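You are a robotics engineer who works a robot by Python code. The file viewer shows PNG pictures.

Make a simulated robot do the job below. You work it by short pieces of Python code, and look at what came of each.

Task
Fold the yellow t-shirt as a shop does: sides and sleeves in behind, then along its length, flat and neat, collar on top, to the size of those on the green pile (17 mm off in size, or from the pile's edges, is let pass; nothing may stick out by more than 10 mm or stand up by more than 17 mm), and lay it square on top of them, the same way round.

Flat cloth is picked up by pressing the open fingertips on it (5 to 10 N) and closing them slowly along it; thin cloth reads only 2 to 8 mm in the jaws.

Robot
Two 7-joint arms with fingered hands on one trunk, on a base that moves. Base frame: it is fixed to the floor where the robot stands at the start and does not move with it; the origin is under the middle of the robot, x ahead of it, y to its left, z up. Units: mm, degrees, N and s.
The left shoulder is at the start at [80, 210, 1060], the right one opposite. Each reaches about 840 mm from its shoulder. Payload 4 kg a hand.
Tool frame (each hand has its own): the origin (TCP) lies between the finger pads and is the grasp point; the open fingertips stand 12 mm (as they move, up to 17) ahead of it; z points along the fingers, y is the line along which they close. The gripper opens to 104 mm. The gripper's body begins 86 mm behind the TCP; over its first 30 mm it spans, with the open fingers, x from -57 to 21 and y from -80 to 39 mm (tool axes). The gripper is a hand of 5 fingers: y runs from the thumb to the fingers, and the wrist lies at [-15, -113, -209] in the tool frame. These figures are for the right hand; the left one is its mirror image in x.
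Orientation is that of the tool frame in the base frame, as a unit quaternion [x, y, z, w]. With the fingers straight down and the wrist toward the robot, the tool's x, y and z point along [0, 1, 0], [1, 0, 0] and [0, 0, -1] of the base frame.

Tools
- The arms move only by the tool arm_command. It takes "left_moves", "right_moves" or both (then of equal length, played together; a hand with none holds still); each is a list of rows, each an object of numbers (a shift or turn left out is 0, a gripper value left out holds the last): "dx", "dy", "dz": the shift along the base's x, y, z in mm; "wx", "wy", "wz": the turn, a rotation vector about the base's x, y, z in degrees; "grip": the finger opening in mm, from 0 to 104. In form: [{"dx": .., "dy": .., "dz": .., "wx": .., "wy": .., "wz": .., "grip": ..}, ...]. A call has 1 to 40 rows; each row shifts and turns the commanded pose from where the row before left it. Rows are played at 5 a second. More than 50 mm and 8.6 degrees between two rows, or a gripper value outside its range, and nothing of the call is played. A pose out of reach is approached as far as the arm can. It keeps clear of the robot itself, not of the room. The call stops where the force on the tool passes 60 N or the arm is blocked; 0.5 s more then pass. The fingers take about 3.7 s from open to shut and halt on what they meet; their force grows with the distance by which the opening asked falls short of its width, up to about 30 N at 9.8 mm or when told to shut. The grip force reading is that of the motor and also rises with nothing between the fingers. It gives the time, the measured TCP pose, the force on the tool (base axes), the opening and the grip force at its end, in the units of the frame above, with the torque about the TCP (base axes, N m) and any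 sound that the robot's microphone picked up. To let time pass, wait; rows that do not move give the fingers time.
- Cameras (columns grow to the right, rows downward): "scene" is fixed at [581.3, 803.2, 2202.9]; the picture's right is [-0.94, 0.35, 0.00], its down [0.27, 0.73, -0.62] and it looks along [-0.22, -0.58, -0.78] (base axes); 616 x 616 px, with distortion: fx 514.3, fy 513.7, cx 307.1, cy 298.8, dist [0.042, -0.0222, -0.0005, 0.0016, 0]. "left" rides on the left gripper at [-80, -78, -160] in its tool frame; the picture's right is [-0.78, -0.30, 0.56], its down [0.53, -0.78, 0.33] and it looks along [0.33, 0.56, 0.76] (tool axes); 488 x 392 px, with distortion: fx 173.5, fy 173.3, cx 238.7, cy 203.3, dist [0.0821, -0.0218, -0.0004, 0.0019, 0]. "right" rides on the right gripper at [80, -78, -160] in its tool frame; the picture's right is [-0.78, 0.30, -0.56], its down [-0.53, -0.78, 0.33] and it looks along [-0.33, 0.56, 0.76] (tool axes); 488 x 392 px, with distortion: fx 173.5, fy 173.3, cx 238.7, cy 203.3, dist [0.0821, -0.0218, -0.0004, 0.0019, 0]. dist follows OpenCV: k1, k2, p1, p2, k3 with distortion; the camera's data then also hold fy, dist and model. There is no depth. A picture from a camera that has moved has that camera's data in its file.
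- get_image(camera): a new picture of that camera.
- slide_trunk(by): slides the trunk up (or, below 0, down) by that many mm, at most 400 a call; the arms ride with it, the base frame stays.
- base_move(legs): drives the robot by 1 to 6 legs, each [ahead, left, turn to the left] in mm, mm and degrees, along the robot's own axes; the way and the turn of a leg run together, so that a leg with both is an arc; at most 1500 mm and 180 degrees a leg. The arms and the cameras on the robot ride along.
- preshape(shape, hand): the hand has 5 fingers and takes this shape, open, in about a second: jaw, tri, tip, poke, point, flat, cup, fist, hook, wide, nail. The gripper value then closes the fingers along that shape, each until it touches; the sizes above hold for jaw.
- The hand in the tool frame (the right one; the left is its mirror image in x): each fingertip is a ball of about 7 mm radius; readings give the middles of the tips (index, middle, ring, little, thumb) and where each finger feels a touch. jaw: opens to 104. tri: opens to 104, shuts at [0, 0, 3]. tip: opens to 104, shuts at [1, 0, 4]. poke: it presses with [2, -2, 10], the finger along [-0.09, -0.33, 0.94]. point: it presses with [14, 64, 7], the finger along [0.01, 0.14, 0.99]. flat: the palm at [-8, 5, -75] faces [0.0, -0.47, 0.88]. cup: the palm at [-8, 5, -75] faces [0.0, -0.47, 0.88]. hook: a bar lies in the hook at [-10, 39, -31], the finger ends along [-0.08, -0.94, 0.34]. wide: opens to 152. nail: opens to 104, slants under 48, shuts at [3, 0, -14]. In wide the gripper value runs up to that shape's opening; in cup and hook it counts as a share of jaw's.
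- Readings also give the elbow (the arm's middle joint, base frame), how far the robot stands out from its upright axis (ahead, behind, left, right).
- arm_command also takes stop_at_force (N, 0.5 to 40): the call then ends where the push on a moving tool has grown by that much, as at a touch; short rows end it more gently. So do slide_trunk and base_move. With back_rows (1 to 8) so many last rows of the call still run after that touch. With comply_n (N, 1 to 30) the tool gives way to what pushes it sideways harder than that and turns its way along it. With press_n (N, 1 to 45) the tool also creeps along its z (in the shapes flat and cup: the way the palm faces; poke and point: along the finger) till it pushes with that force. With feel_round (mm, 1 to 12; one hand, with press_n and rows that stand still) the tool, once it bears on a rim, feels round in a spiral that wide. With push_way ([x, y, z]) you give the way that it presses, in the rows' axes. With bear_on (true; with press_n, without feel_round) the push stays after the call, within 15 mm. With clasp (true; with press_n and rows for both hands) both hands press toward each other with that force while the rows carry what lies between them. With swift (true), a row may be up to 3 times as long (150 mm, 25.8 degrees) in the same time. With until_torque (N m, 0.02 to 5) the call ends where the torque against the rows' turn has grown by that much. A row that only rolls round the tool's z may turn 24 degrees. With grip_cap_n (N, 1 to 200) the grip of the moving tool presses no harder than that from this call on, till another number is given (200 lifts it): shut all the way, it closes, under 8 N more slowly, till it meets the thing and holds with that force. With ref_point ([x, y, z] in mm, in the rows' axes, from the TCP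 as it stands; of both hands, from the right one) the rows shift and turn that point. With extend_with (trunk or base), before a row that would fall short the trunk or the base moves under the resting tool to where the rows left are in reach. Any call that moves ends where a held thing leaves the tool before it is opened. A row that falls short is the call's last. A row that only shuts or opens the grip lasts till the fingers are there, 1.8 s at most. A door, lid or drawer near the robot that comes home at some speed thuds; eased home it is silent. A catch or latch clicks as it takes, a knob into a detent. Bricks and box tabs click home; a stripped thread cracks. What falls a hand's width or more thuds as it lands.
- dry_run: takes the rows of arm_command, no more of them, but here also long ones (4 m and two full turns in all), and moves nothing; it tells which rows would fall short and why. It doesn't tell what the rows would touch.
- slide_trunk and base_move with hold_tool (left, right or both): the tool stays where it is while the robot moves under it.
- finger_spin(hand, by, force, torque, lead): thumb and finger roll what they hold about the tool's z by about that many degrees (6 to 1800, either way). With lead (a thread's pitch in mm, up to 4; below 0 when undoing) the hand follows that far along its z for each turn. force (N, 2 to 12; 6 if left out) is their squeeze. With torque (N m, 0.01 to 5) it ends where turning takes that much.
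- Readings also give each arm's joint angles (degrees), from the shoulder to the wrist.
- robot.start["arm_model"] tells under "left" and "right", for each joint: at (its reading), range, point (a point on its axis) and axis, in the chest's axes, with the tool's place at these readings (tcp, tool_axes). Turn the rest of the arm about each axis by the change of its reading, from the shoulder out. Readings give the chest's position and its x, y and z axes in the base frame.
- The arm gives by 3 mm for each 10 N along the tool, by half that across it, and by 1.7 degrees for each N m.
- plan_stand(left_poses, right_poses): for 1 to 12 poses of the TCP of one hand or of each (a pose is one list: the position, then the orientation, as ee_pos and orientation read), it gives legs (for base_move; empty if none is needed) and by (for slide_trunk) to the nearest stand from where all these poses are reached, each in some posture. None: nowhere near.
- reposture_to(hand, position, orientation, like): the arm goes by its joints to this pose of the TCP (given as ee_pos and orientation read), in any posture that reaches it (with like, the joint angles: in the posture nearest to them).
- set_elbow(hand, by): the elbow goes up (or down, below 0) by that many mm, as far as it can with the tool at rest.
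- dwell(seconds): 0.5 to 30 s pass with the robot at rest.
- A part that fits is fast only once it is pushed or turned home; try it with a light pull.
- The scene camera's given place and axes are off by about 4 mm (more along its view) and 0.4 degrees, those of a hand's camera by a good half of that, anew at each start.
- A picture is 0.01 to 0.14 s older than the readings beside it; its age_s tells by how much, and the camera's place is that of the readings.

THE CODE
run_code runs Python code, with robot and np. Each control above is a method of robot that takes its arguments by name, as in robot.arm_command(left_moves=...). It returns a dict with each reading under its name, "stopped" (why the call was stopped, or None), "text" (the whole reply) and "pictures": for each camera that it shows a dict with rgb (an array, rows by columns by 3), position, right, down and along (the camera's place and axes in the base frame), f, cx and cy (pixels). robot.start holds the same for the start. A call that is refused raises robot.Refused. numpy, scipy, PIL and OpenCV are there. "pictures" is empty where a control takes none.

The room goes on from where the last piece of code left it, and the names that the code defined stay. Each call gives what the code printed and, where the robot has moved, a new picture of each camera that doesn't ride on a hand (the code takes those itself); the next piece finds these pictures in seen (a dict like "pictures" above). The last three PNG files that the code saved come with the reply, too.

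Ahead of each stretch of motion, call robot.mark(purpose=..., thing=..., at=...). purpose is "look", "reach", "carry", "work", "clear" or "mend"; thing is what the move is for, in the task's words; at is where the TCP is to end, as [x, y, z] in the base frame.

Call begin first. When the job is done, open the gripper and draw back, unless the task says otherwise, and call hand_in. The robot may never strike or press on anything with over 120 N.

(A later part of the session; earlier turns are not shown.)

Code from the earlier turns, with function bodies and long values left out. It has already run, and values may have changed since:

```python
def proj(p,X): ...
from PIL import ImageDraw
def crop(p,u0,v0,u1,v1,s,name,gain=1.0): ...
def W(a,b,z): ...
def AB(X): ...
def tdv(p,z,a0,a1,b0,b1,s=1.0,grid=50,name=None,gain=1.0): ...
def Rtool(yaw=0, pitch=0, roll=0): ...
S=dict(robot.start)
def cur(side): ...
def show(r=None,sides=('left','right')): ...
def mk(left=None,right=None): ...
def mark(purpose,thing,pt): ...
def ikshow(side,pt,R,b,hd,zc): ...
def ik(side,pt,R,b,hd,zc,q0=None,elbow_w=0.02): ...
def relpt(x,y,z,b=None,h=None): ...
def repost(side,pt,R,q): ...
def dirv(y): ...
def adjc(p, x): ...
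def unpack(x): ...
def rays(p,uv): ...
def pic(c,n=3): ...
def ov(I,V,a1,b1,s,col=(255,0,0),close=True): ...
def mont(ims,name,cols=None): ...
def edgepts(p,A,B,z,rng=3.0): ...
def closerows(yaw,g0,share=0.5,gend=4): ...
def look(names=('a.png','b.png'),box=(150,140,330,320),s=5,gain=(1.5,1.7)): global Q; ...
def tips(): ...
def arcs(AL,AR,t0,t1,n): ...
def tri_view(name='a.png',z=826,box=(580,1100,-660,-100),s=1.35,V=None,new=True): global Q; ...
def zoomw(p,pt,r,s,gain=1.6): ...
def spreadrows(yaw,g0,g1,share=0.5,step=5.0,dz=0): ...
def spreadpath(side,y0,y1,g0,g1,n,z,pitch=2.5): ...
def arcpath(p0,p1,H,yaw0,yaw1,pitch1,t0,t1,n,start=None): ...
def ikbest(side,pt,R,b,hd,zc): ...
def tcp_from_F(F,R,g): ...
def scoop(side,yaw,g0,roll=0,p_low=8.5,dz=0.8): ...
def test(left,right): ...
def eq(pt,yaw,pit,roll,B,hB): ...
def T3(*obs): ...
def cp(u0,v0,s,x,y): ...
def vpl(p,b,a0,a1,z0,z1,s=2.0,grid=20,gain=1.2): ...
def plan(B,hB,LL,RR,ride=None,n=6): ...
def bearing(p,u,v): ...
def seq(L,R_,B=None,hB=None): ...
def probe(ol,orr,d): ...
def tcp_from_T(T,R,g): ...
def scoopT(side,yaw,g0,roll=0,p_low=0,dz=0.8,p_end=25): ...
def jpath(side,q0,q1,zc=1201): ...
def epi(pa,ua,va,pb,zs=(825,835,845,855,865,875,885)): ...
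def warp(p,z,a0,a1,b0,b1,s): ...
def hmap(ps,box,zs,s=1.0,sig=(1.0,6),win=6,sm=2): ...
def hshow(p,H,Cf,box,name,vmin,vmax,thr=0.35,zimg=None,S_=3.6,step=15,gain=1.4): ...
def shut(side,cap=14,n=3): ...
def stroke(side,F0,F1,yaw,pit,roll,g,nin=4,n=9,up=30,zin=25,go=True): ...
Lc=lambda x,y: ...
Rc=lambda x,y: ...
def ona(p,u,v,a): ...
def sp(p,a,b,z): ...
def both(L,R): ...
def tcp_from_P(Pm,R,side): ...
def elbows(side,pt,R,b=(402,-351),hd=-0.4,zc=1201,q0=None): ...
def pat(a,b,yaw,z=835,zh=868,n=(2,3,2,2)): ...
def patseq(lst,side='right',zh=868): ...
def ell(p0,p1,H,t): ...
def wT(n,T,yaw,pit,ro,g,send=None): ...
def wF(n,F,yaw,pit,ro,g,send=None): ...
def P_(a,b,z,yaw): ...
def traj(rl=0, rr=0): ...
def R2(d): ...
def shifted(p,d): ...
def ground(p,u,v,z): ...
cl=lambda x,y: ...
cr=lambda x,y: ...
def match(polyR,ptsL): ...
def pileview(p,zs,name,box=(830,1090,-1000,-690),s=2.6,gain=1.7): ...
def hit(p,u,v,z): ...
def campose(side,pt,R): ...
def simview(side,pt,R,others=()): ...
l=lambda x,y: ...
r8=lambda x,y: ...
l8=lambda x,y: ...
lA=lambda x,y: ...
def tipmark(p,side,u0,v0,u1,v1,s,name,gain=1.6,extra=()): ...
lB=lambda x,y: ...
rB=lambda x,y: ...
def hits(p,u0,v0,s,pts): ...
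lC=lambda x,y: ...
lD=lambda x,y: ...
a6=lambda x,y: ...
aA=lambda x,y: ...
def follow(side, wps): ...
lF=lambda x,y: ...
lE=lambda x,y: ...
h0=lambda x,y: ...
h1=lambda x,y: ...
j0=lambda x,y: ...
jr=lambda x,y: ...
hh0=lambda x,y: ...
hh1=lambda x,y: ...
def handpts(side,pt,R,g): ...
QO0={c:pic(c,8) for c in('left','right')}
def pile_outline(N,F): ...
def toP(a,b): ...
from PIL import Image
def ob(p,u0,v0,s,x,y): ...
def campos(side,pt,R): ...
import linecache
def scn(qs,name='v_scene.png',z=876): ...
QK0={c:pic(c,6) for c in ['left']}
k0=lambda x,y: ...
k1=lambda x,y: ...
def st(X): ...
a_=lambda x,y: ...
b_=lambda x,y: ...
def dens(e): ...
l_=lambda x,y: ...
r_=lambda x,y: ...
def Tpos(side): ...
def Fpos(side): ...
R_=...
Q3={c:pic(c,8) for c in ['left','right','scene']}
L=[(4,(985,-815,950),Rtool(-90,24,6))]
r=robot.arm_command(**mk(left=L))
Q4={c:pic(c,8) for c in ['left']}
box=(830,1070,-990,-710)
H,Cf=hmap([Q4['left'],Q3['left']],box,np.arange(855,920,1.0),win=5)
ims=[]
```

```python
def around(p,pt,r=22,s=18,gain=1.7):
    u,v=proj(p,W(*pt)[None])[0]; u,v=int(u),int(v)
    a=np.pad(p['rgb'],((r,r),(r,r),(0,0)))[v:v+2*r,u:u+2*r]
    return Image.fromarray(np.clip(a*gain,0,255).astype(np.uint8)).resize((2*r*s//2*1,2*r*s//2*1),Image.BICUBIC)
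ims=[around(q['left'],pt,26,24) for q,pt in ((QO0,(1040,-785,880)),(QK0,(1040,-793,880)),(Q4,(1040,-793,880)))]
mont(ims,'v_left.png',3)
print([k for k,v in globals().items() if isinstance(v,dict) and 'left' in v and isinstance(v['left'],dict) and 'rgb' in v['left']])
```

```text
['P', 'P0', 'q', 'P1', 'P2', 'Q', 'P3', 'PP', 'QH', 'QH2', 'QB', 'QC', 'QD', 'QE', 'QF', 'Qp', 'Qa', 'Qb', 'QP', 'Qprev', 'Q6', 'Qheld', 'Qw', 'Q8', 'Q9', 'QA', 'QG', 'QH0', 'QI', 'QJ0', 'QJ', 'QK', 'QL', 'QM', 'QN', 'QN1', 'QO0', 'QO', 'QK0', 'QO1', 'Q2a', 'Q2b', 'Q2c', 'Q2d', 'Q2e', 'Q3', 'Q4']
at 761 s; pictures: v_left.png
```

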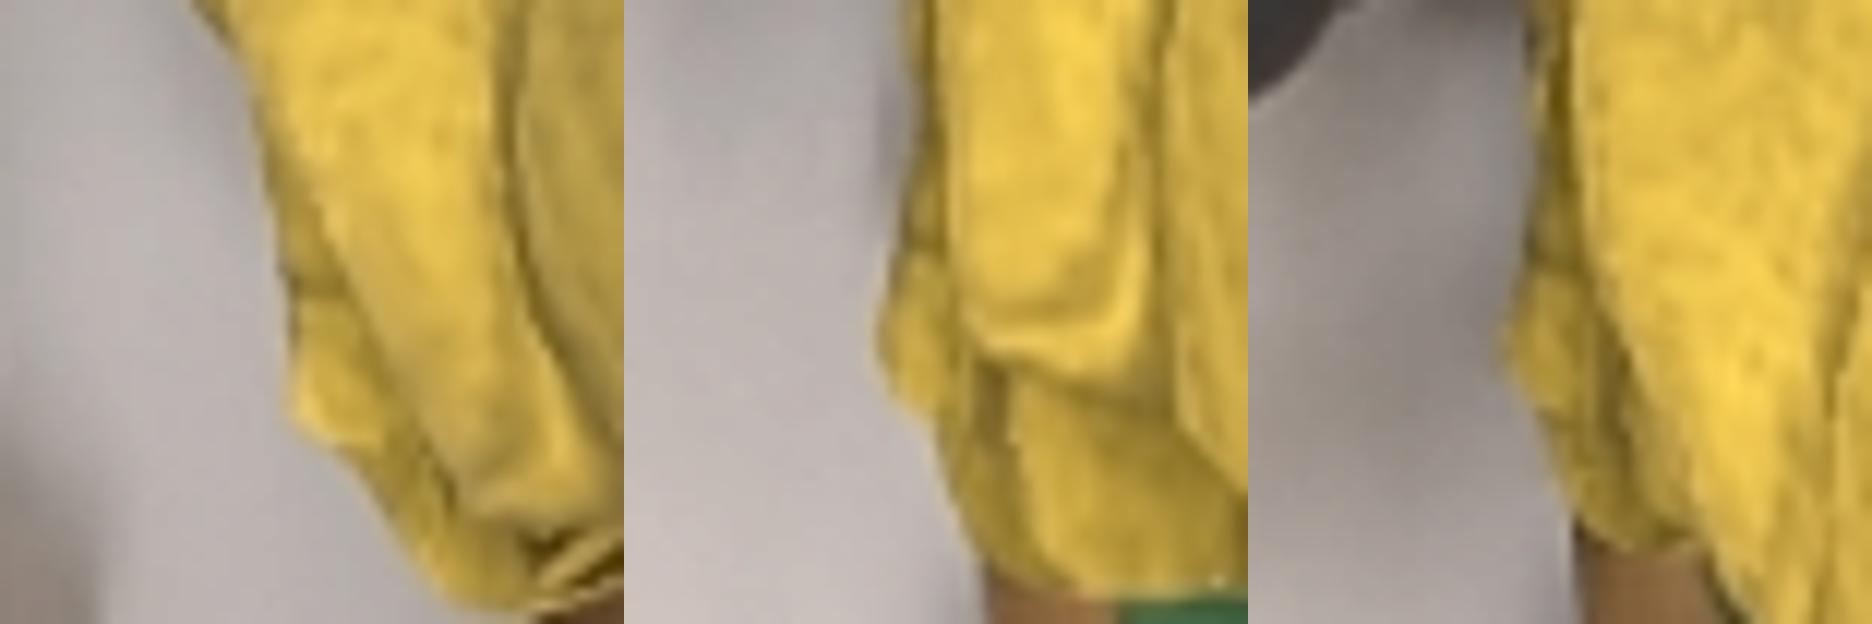

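```python
Ls=(-96,0,7)
L=[wT(5,(1003,-792,925),-95,4,7,68,68),wT(3,(1005,-792,889.5),*Ls,68),wT(5,(1019,-793,889),*Ls,68)]
follow('left',L); print(handpts('left',L[-1][1],L[-1][2],68).round().tolist())
mark('work','yellow t-shirt',L[-1][1])
k=mk(left=L)
r=robot.arm_command(**k); show(r,('left',)); tips()
Q5={c:pic(c,6) for c in ['left','right','scene']}
tipmark(Q5['left'],['left'],200,130,450,392,4,'v_left.png',1.7)
mont([Image.fromarray(np.clip(q['right']['rgb'][190:345,165:315]*1.9,0,255).astype(np.uint8)).resize((750,775),Image.BICUBIC) for q in (Q3,Q5)],'v_right.png',2)
pileview(Q5['left'],[872,886],'v_scene.png',box=(820,1070,-990,-710),s=2.7,gain=1.7)
```

```text
left q [  20.   83. -100.   48.  109.  -43.  -41.] elbow/wrist end (array([ 917., -444., 1166.]), array([1016., -720., 1101.])) min b elbow -444.0 min z 1152.0
[[1019.0, -876.0, 888.0, 7.0], [1002.0, -874.0, 886.0, 7.0], [1017.0, -899.0, 917.0, 11.0], [1037.0, -865.0, 923.0, 10.0], [1052.0, -858.0, 934.0, 9.0], [1053.0, -863.0, 967.0, 10.0], [1061.0, -849.0, 978.0, 0.0], [1060.0, -819.0, 1007.0, 0.0], [1019.0, -793.0, 888.0, 7.0], [1019.0, -780.0, 903.0, 11.0], [1025.0, -758.0, 952.0, 22.0], [1016.0, -721.0, 1100.0, 48.0]]
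left_moves 13 max step 17.0 4.0
stopped: None t 764.6
left tcp [1014.2 -834.3  892.3] z_ax [ 0.12 -0.01 -0.99] y_ax [-0.1  -0.99  0.  ] F [-1.3 -1.4 -1.2] open 67.0 gf 0.1 elbow [ 925. -439. 1173.] q [22.2, 83.9, -101.8, 52.2, 108.9, -41.9, -38.7]
base [ 436. -491.] -38.1 chest z 1200.6
left [[-8.7, 41.0, 4.4], [9.2, 40.9, 4.6], [25.3, -7.0, -55.3], [36.0, -7.7, -61.7], [-0.3, -42.2, 3.4]] None
right [[7.8, 17.9, 4.5], [-9.0, 17.4, 3.0], [-24.9, -6.7, -55.5], [-36.4, -7.8, -62.0], [-0.1, -19.2, 2.9]] None
at 765 s; pictures: scene, v_left.png, v_right.png, v_scene.png
```

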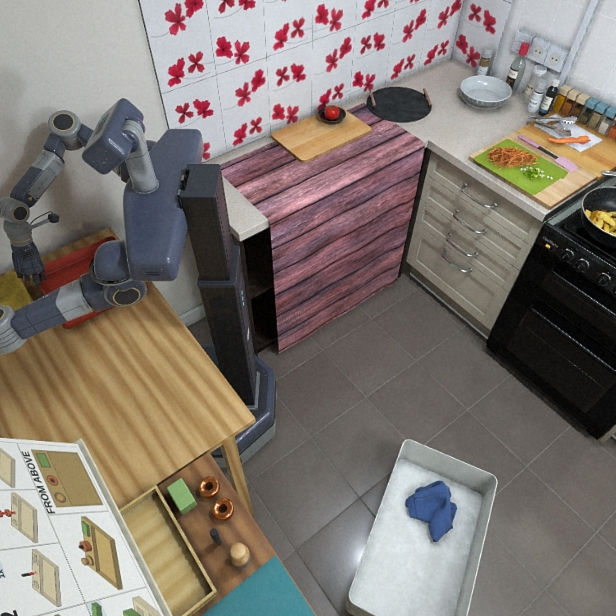

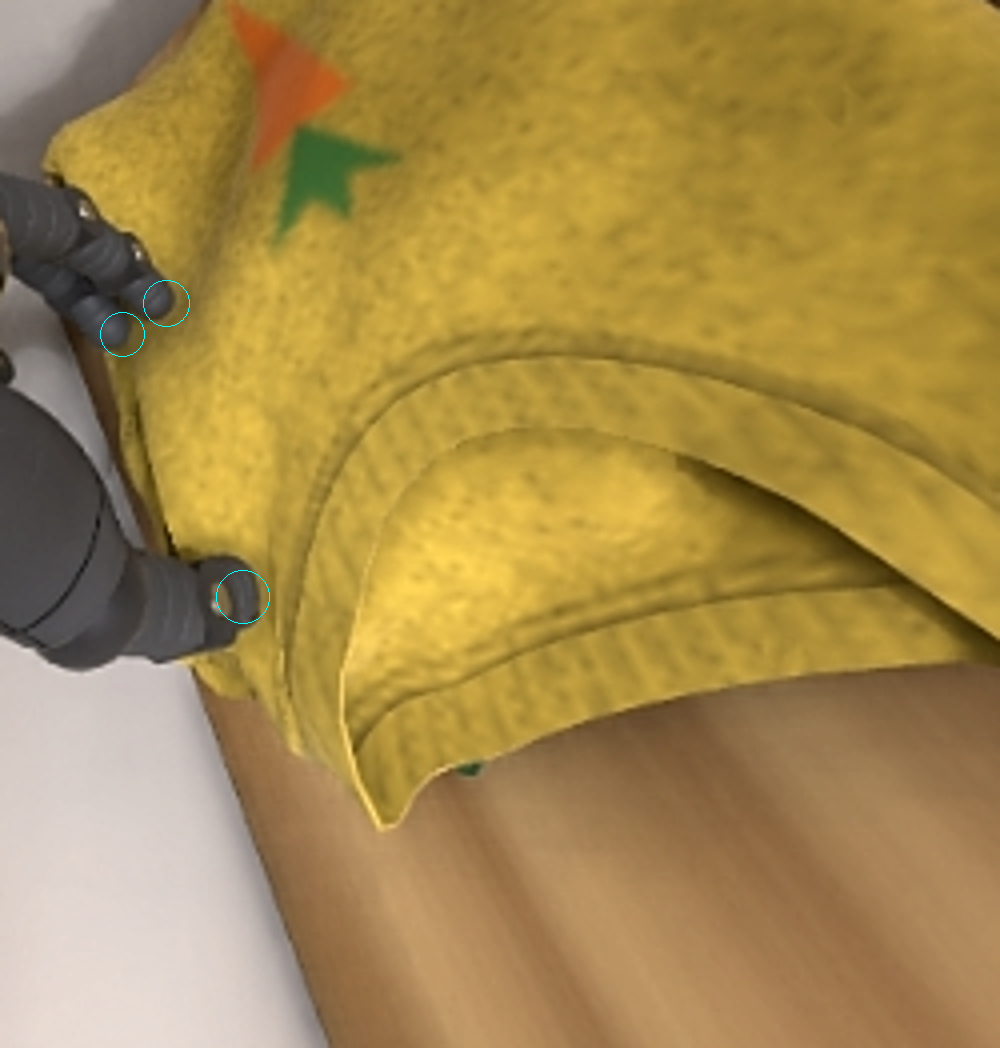

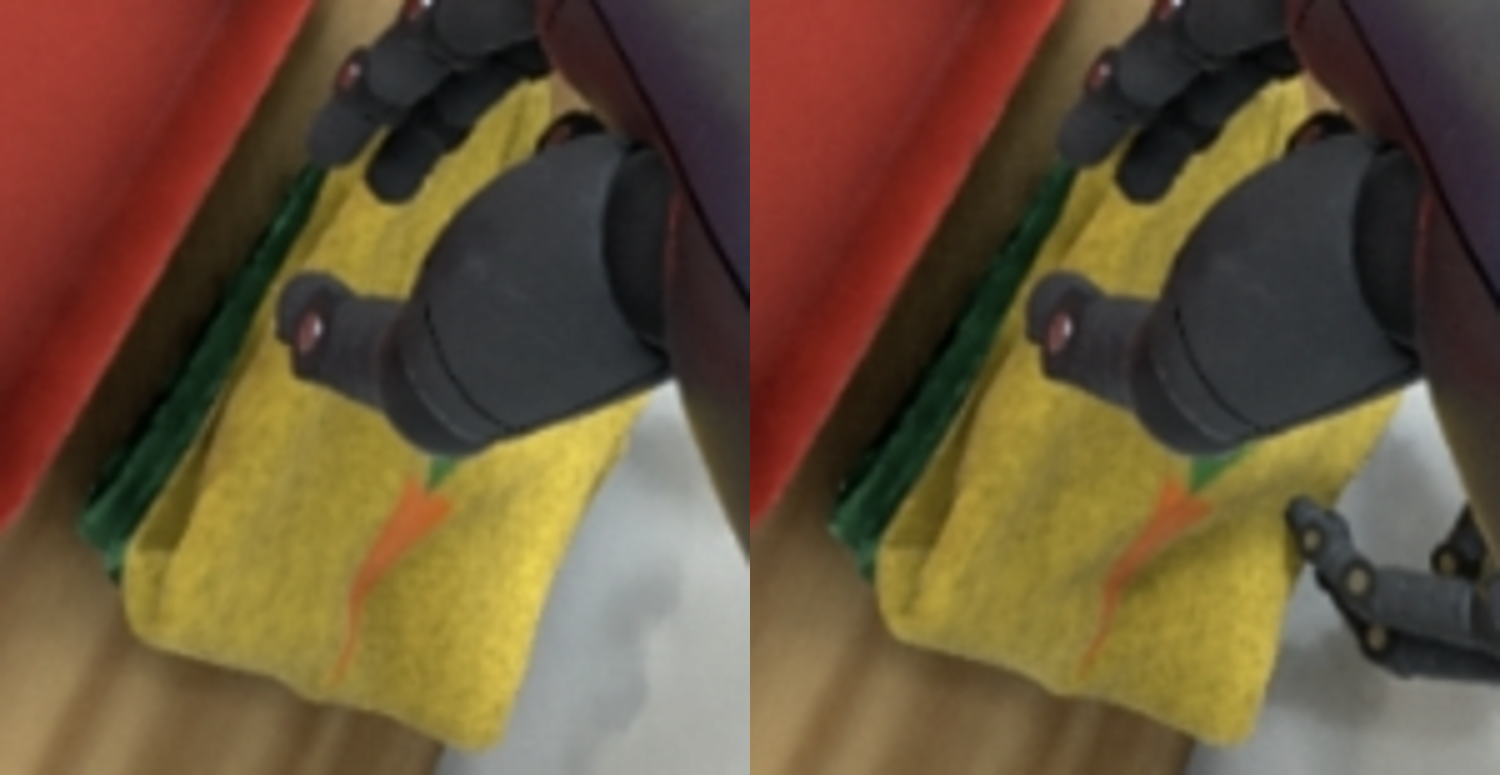

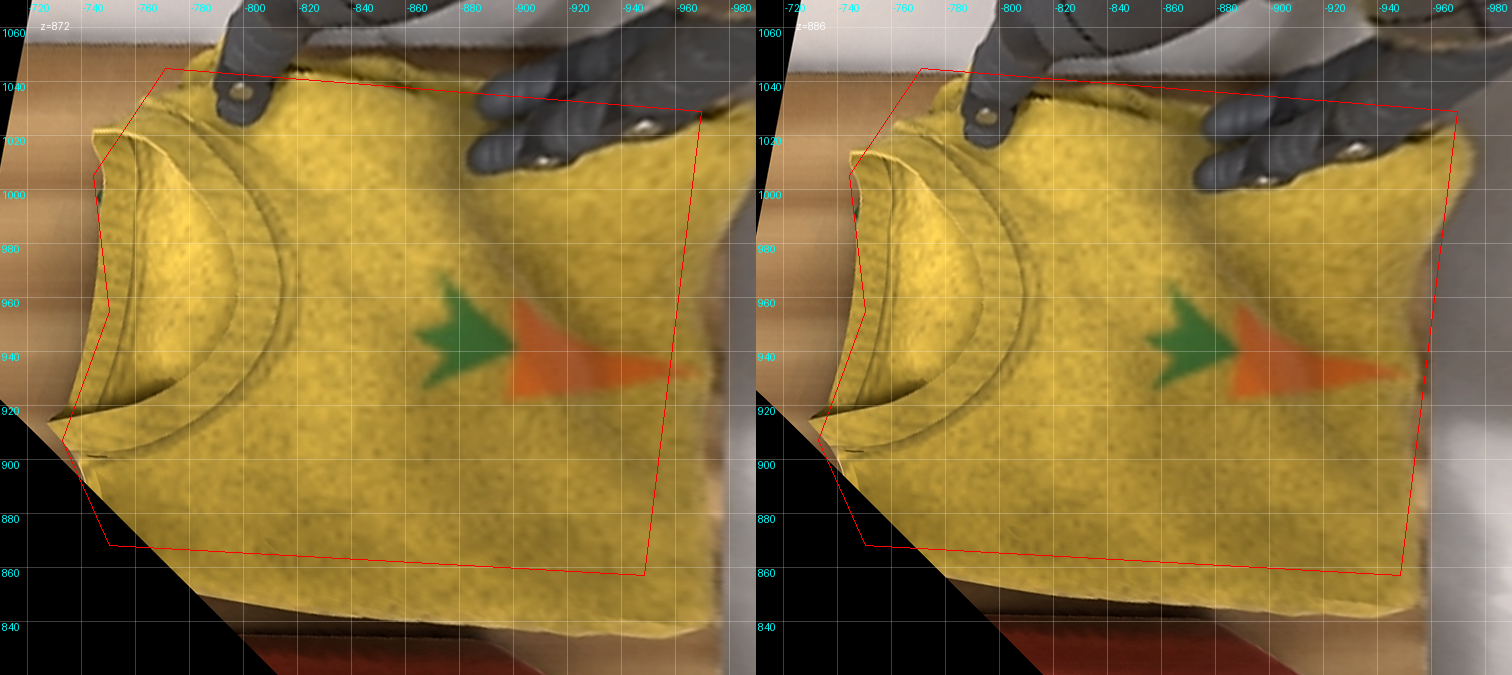

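```python
L=[wT(2,(1023.5,-793.5,889),*Ls,68),wT(3,(1022,-792,920),-95,5,7,68),wT(5,(1000,-770,935),-91,20,8,68)]
R_=[(2,None,None),wT(5,(835,-797,907),86,11,-10,78,78),wT(3,(836,-799,872),86,13,-10,78)]
follow('right',R_); follow('left',L)
mark('reach','near edge of the yellow t-shirt',R_[-1][1])
r=robot.arm_command(**mk(left=L,right=R_)); show(r); tips()
Q6={c:pic(c,6) for c in ['left','right','scene']}
print(AB(Q6['left']['position']).round())
tipmark(Q6['left'],['right'],220,110,470,360,4,'v_left.png',1.7)
tipmark(Q6['right'],'right',150,200,380,392,5,'v_right.png',1.9)
ims=[]
for z in (874,882,890):
    for q in (Q4,Q6):
        I=tdv(q['left'],z,995,1065,-900,-740,4.5,grid=20,gain=1.6); ImageDraw.Draw(I).text((40,20),'z=%d'%z); ims.append(I)
mont(ims,'v_scene.png',2)
```

```text
right q [ 17.  75. -96.  57. -47.  69.  77.] elbow/wrist end (array([ 519., -951., 1125.]), array([ 810., -911., 1063.])) min b elbow -970.0 min z 1125.0
left q [ 40.  81. -97.  73. 109. -27. -40.] elbow/wrist end (array([ 922., -341., 1154.]), array([ 993., -630., 1109.])) min b elbow -446.0 min z 1154.0
left_moves 10 max step 15.0 3.0
right_moves 10 max step 22.8 7.0
stopped: None t 767.1
left tcp [ 997.3 -807.6  949.6] z_ax [ 0.13 -0.35 -0.93] y_ax [-0.07 -0.94  0.34] F [ 1.  -0.8 -0.9] open 67.0 gf 0.1 elbow [ 926. -337. 1157.] q [41.8, 81.0, -97.6, 76.2, 106.9, -25.6, -38.3]
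right tcp [ 837.  -753.9  883.2] z_ax [ 0.18  0.21 -0.96] y_ax [0.03 0.97 0.22] F [-1.7 -3.   0.4] open 75.6 gf 0.1 elbow [ 517. -958. 1127.] q [17.9, 75.2, -96.5, 60.0, -47.3, 67.8, 78.3]
base [ 436. -491.] -38.1 chest z 1201.1
left [[-8.7, 41.0, 4.4], [9.2, 40.9, 4.6], [25.3, -7.0, -55.3], [36.0, -7.7, -61.7], [-0.3, -42.2, 3.4]] None
right [[9.0, 45.7, 3.6], [-8.6, 45.6, 3.8], [-24.9, -6.7, -55.5], [-36.4, -7.8, -62.0], [0.3, -46.9, 3.2]] None
[ 904. -683. 1061.]
at 767 s; pictures: scene, v_left.png, v_right.png, v_scene.png
```

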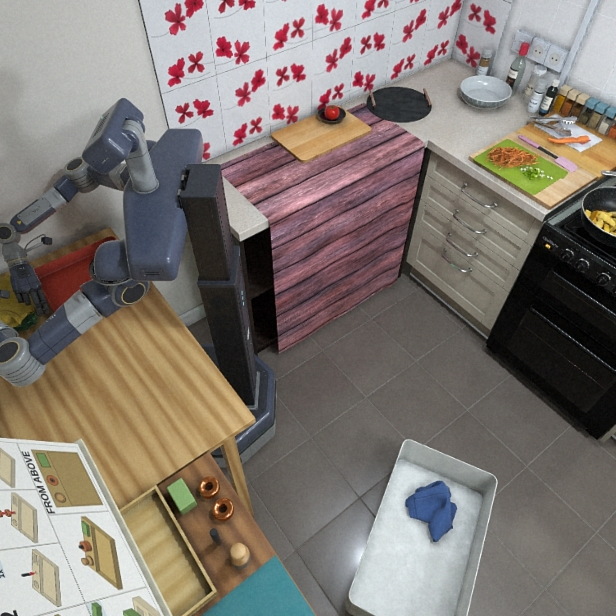

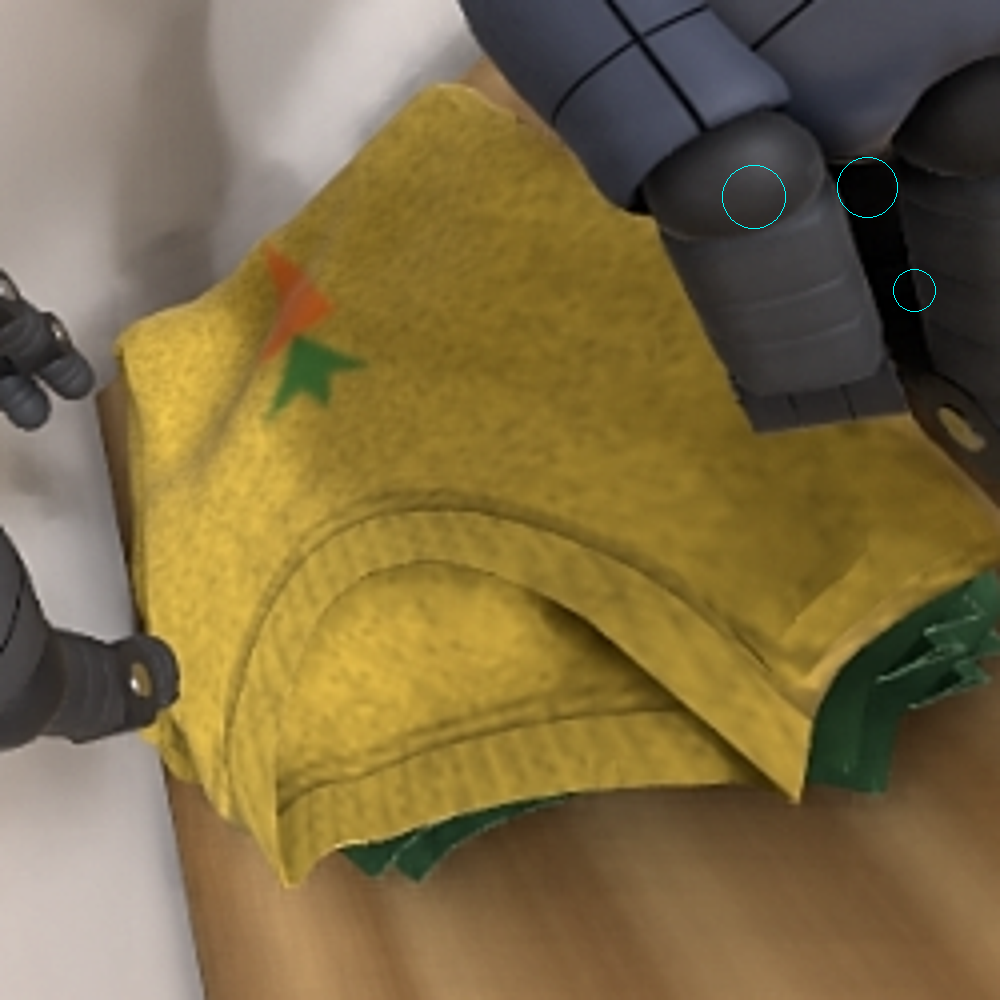

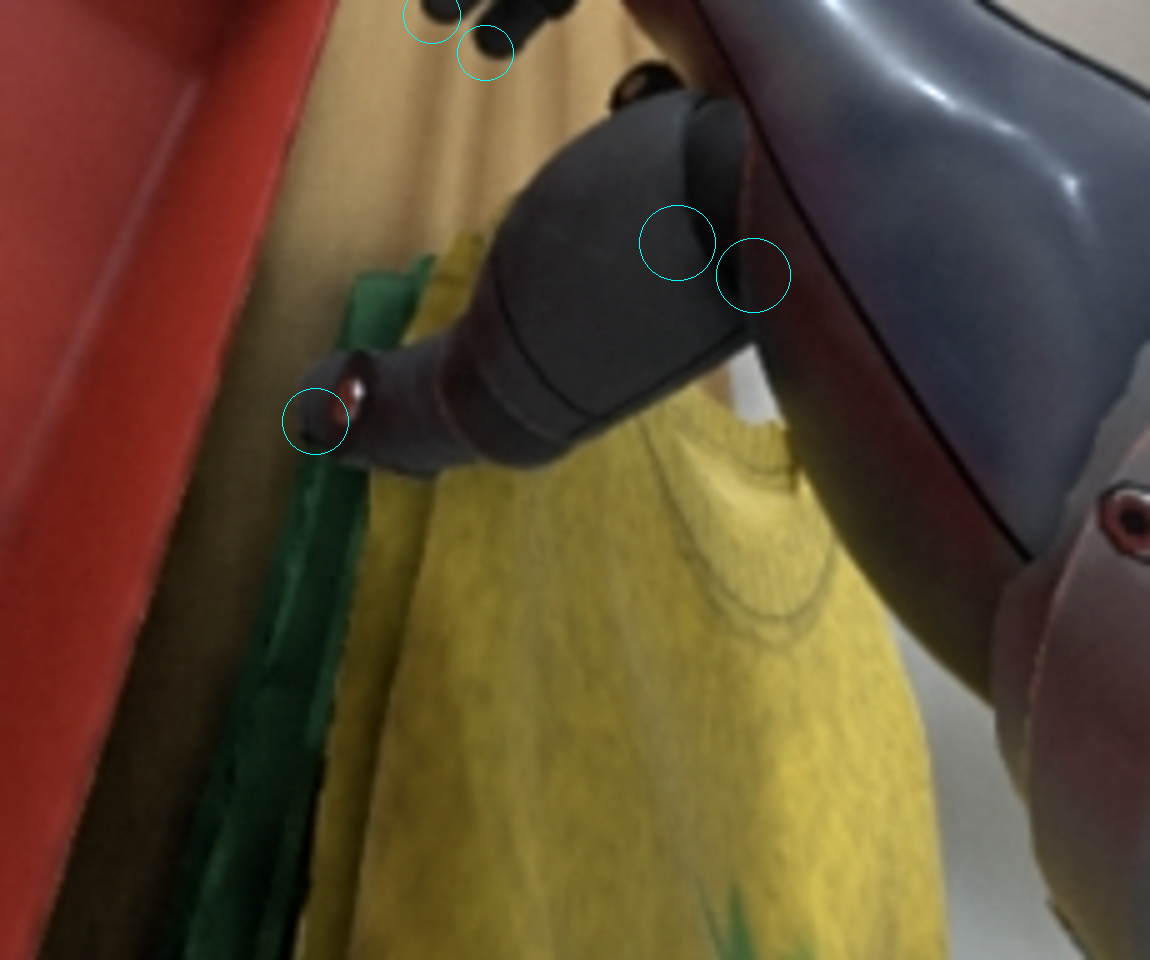

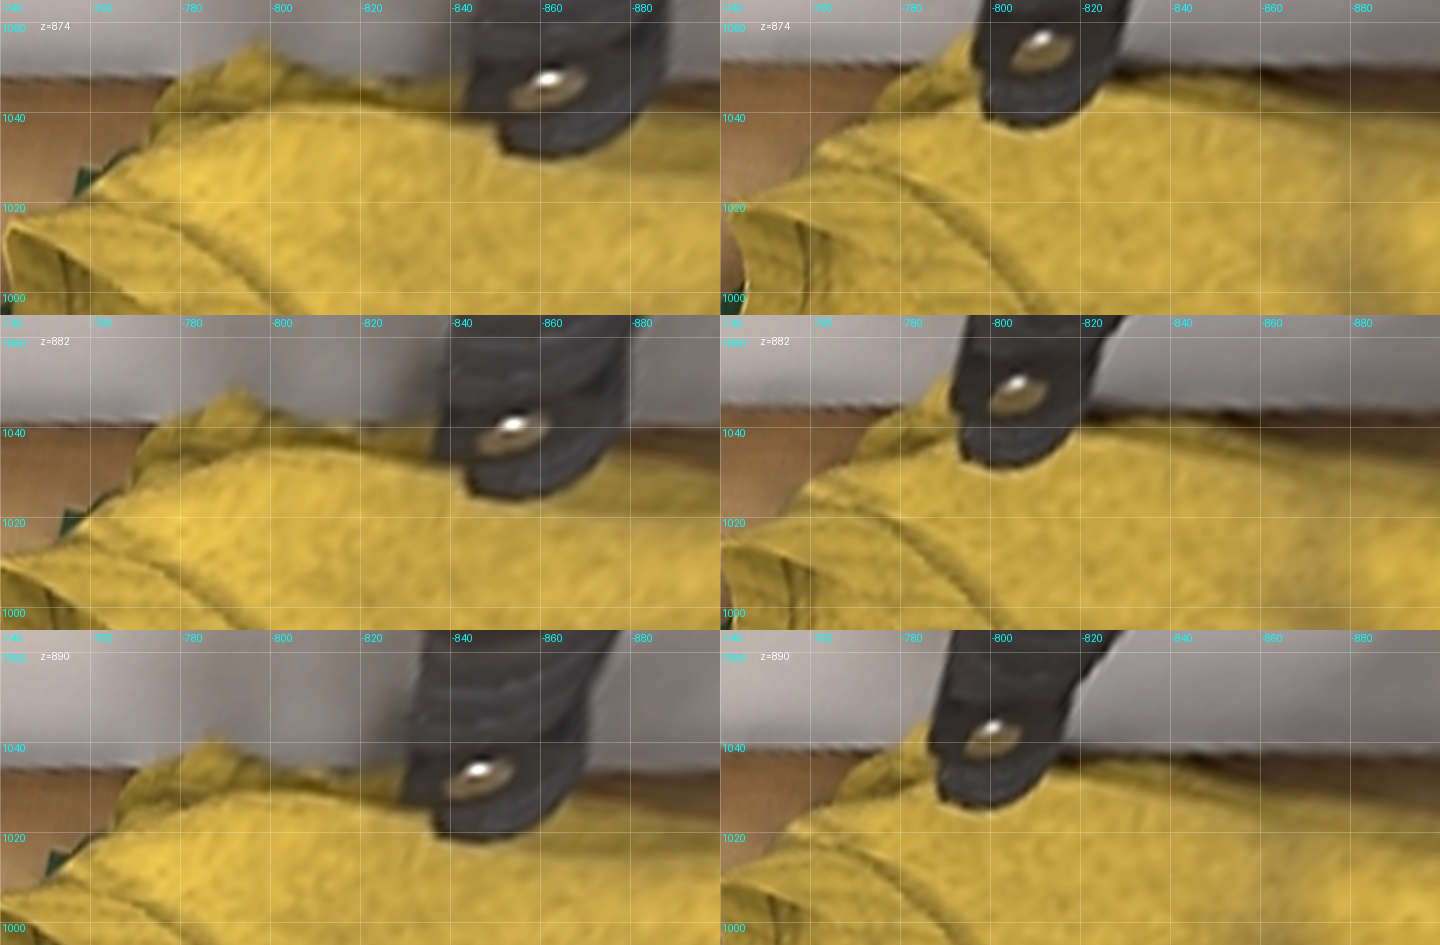

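```python
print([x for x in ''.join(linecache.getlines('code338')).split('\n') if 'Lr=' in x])
Le=(-89,35,30)
L=[wT(5,(1056,-778,925),-89,32,27,66,66),wT(2,(1067,-786,908),*Le,66),wT(3,(1068,-789,879),*Le,66)]
follow('left',L); print(handpts('left',L[-1][1],L[-1][2],66).round().tolist(),campos('left',L[-1][1],L[-1][2]))
Lp=wT(3,(1036,-793,879),*Le,66); print(handpts('left',Lp[1],Lp[2],66).round().tolist(),campos('left',Lp[1],Lp[2]))
test(L+[Lp],None)
```

```text
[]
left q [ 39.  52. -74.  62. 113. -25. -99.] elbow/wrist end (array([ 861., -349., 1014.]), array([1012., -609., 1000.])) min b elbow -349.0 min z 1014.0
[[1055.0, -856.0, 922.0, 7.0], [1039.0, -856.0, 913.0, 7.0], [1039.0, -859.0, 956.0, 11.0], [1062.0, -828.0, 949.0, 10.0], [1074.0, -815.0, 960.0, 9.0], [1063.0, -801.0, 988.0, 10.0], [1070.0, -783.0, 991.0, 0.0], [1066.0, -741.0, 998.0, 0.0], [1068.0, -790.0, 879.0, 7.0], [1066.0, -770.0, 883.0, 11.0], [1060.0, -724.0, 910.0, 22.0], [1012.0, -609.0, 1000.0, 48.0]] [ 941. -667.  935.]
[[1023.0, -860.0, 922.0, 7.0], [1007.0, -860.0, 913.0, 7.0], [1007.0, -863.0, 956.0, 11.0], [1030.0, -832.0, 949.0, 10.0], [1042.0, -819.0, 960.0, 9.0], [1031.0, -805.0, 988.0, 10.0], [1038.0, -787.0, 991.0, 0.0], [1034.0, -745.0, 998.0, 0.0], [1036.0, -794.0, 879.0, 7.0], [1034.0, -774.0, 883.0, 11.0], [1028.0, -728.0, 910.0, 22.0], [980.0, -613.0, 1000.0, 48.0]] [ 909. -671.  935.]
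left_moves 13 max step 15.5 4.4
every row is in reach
at 767 s; pictures: scene
```

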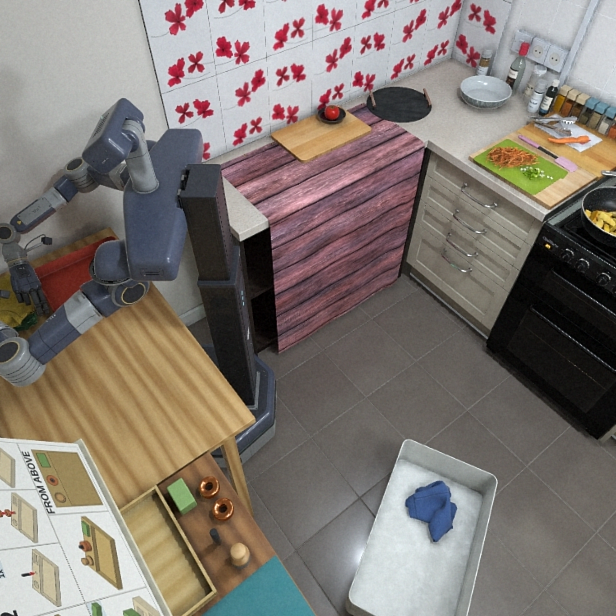

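```python
R_=[wT(5,(857,-802,872.5),86,13,-10,78),wT(2,(841,-800,874),86,13,-10,78),wT(2,(837,-800,912),86,10,-10,78),(5,(795,-812,958),Rtool(86,-22,-12),56)]
L=[wT(7,(1056,-778,925),-89,32,27,66,66),wT(3,(1067,-786,910),*Le,66),(4,None,None)]
follow('right',R_)
mark('work','near edge of the yellow t-shirt',R_[0][1])
r=robot.arm_command(**mk(left=L,right=R_)); show(r)
Q7={c:pic(c,8) for c in ['left','right','scene']}
L=[wT(3,(1068,-789,880),*Le,66)]
mark('reach','far edge of the yellow t-shirt',L[0][1])
r=robot.arm_command(**mk(left=L),stop_at_force=7); show(r,('left',)); tips()
Q8={c:pic(c,8) for c in ['left']}
print(AB(Q7['left']['position']).round(),AB(Q8['left']['position']).round())
mont([around(q['left'],(1040,-793,880),34,22) for q in (Q7,Q8)],'v_left.png',2)
crop(Q7['left'],230,60,470,290,5,'v_right.png',1.7)
ims=[]
for z in (874,882,890):
    for q in (Q7,Q8):
        I=tdv(q['left'],z,995,1075,-880,-740,4.5,grid=20,gain=1.6); ImageDraw.Draw(I).text((40,20),'z=%d'%z); ims.append(I)
mont(ims,'v_scene.png',2)
```

```text
right q [  21.  103. -107.   86.  -65.   58.  111.] elbow/wrist end (array([ 499., -963., 1277.]), array([ 759., -836., 1192.])) min b elbow -965.0 min z 1126.0
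left_moves 14 max step 9.4 3.1
right_moves 14 max step 22.7 6.4
stopped: None t 770.5
left tcp [1054.8 -818.4  931.5] z_ax [ 0.42 -0.56 -0.71] y_ax [-0.27 -0.83  0.5 ] F [-1.6 -0.  -0.4] open 65.9 gf 0.0 elbow [ 881. -333. 1037.] q [43.6, 57.7, -79.7, 69.3, 109.4, -21.8, -87.2]
right tcp [ 795.4 -812.4  958.1] z_ax [ 0.17 -0.38 -0.91] y_ax [ 0.14  0.92 -0.36] F [-0.  -0.4 -0.9] open 55.8 gf 0.1 elbow [ 499. -966. 1281.] q [22.0, 104.5, -106.9, 87.7, -64.6, 57.0, 111.1]
base [ 436. -491.] -38.1 chest z 1199.9
left_moves 3 max step 12.2 0.1
stopped: None t 772.6
left tcp [1056.1 -820.7  901.9] z_ax [ 0.42 -0.56 -0.71] y_ax [-0.27 -0.83  0.5 ] F [-1.   0.1  1.1] open 65.9 gf 0.2 elbow [ 866. -344. 1013.] q [41.4, 52.5, -75.3, 65.1, 110.5, -23.7, -95.3]
base [ 436. -491.] -38.1 chest z 1199.9
left [[-8.1, 39.8, 4.5], [8.8, 39.8, 3.8], [25.3, -7.0, -55.3], [36.0, -7.7, -61.7], [0.6, -40.9, 3.1]] None
right [[8.2, 34.0, 4.2], [-8.3, 35.6, 4.3], [-24.9, -6.7, -55.5], [-36.4, -7.8, -62.0], [-0.6, -36.4, 3.3]] None
[ 940. -670.  968.] [ 941. -673.  939.]
at 773 s; pictures: scene, v_left.png, v_right.png, v_scene.png
```

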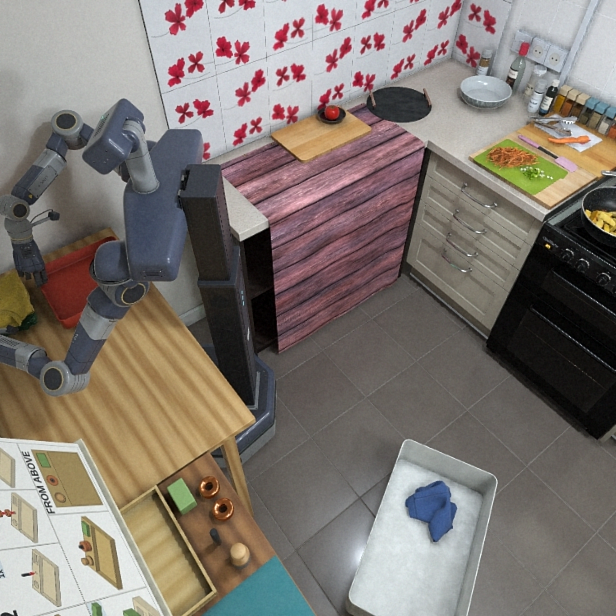

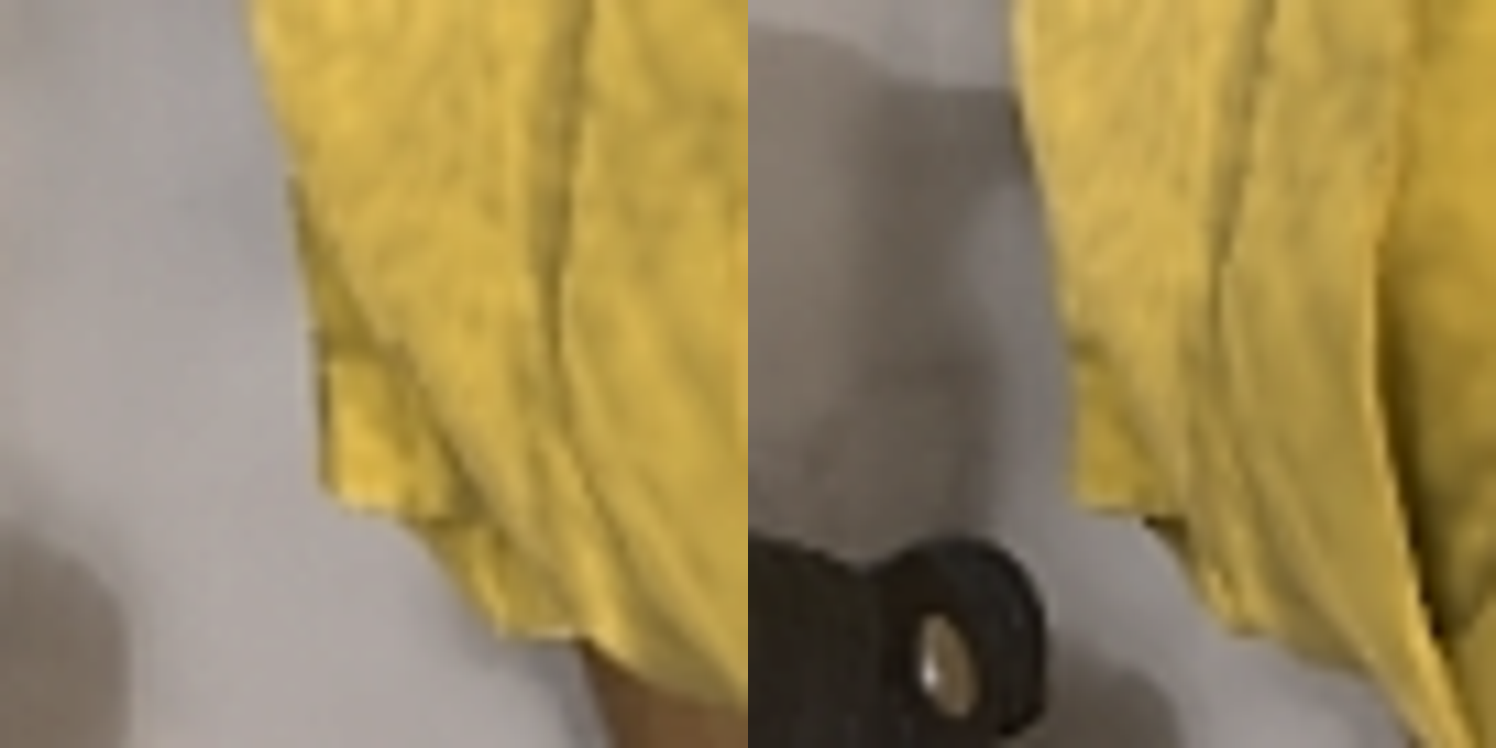

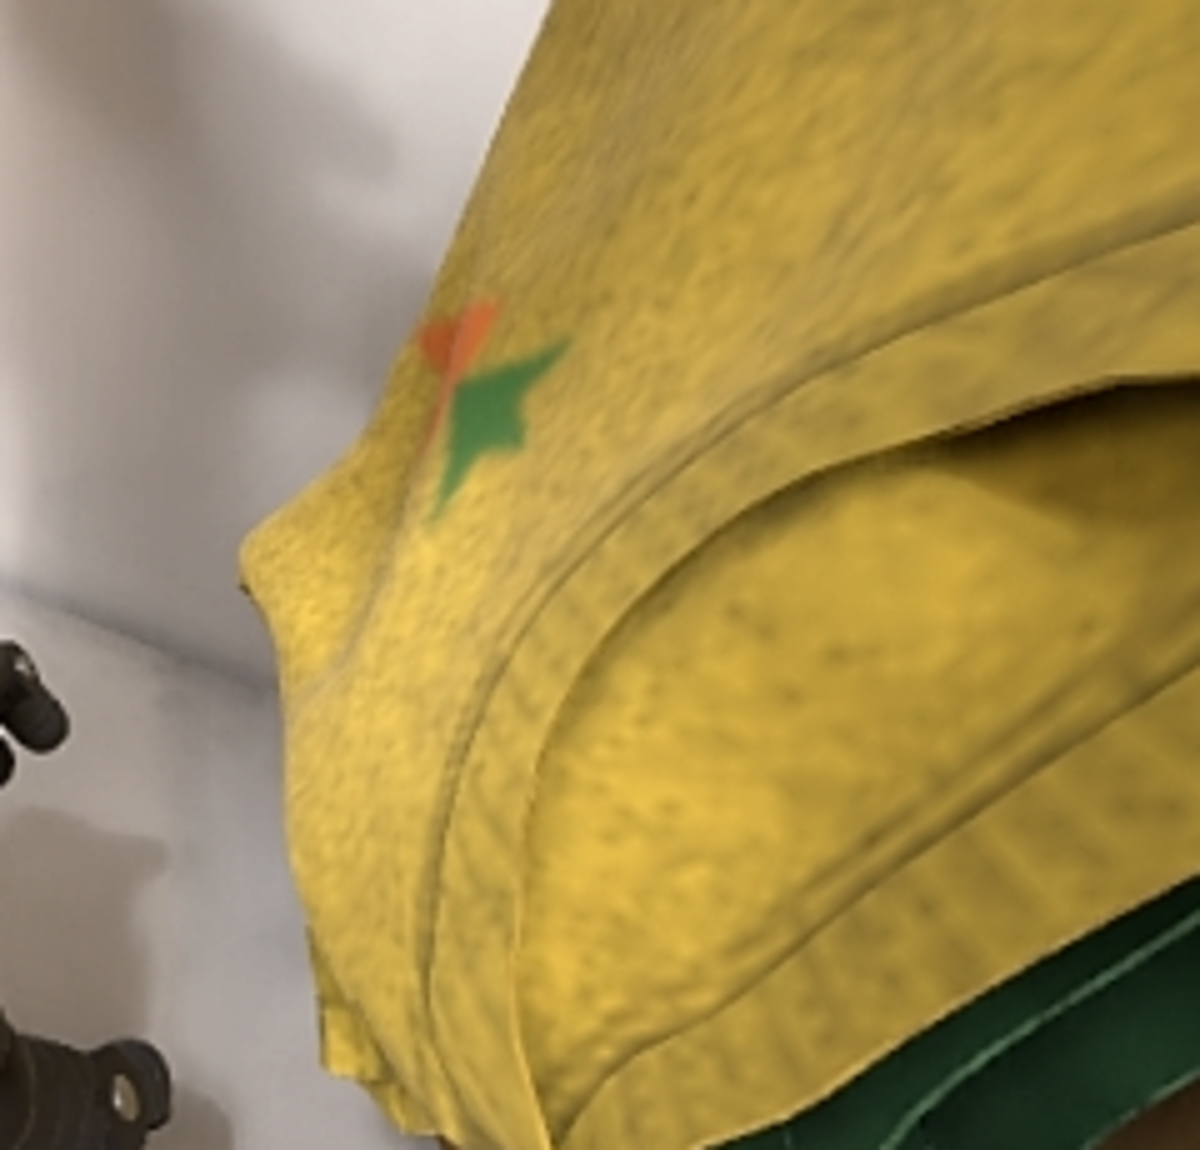

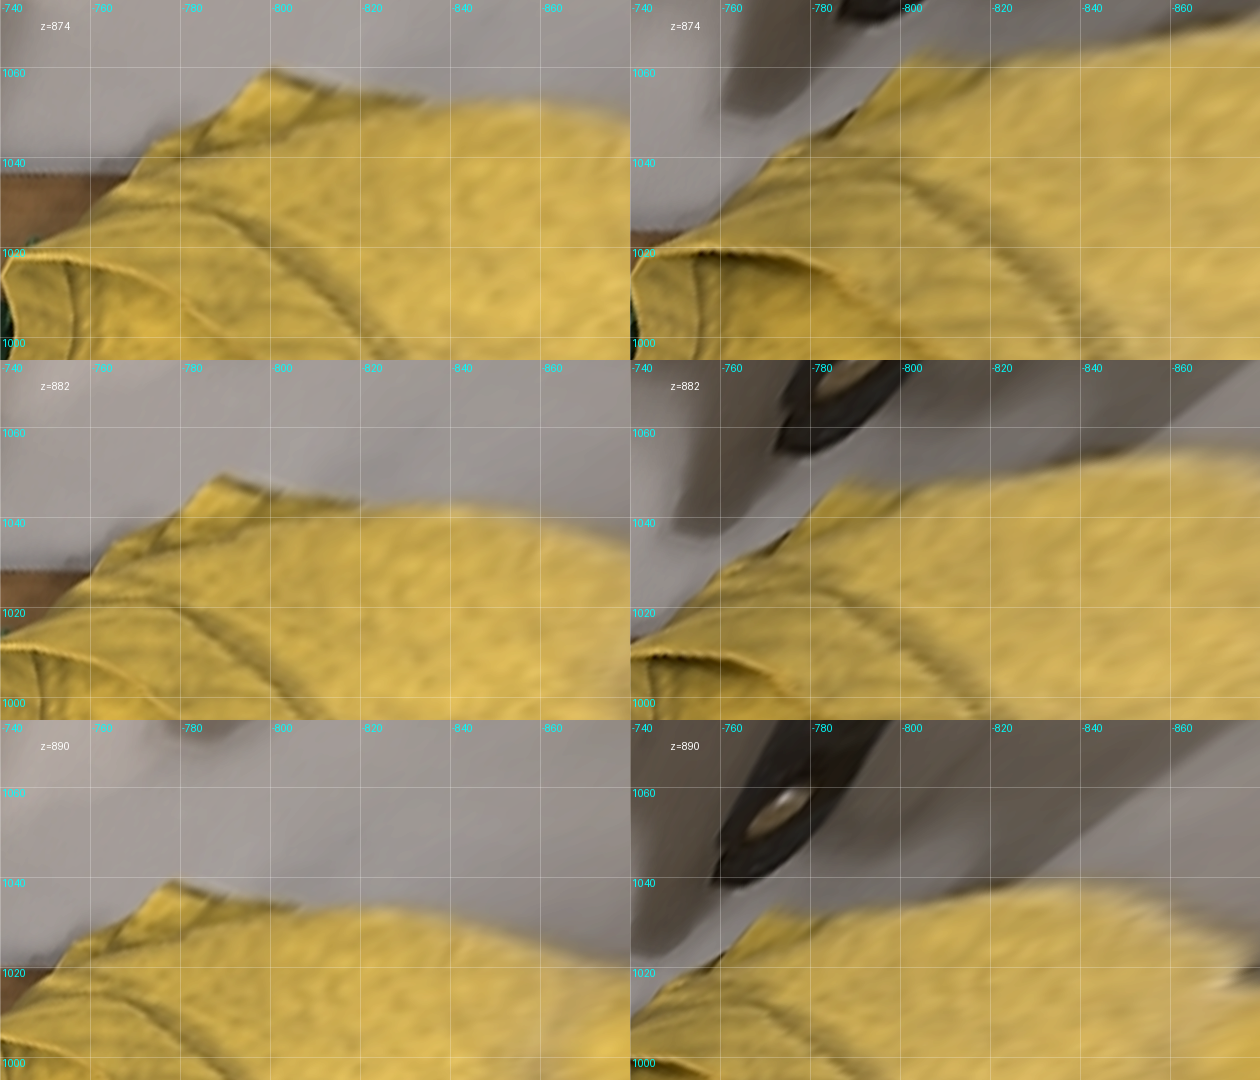

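```python
L=[wT(7,(1037,-797,877.5),*Le,66)]
mark('work','far edge of the yellow t-shirt',L[0][1])
r=robot.arm_command(**mk(left=L)); show(r,('left',)); tips()
Q9={c:pic(c,8) for c in ['left','right','scene']}
mont([around(q['left'],(1040,-793,880),40,20) for q in (Q8,Q9)],'v_left.png',2)
scn((Q3,Q7,Q9),z=860)
```

```text
left_moves 7 max step 5.7 0.0
stopped: None t 774.4
left tcp [1025.4 -829.4  899.5] z_ax [ 0.42 -0.57 -0.71] y_ax [-0.27 -0.82  0.5 ] F [ 0.3 -1.9 -0.7] open 65.9 gf 0.1 elbow [ 868. -337. 1017.] q [42.8, 53.1, -82.1, 70.7, 106.0, -17.3, -87.3]
base [ 436. -491.] -38.1 chest z 1199.8
left [[-8.1, 39.8, 4.5], [8.8, 39.8, 3.8], [25.3, -7.0, -55.3], [36.0, -7.7, -61.7], [0.6, -40.9, 3.1]] None
right [[8.2, 34.0, 4.2], [-8.3, 35.6, 4.3], [-24.9, -6.7, -55.5], [-36.4, -7.8, -62.0], [-0.6, -36.4, 3.3]] None
at 774 s; pictures: scene, v_left.png, v_scene.png
```

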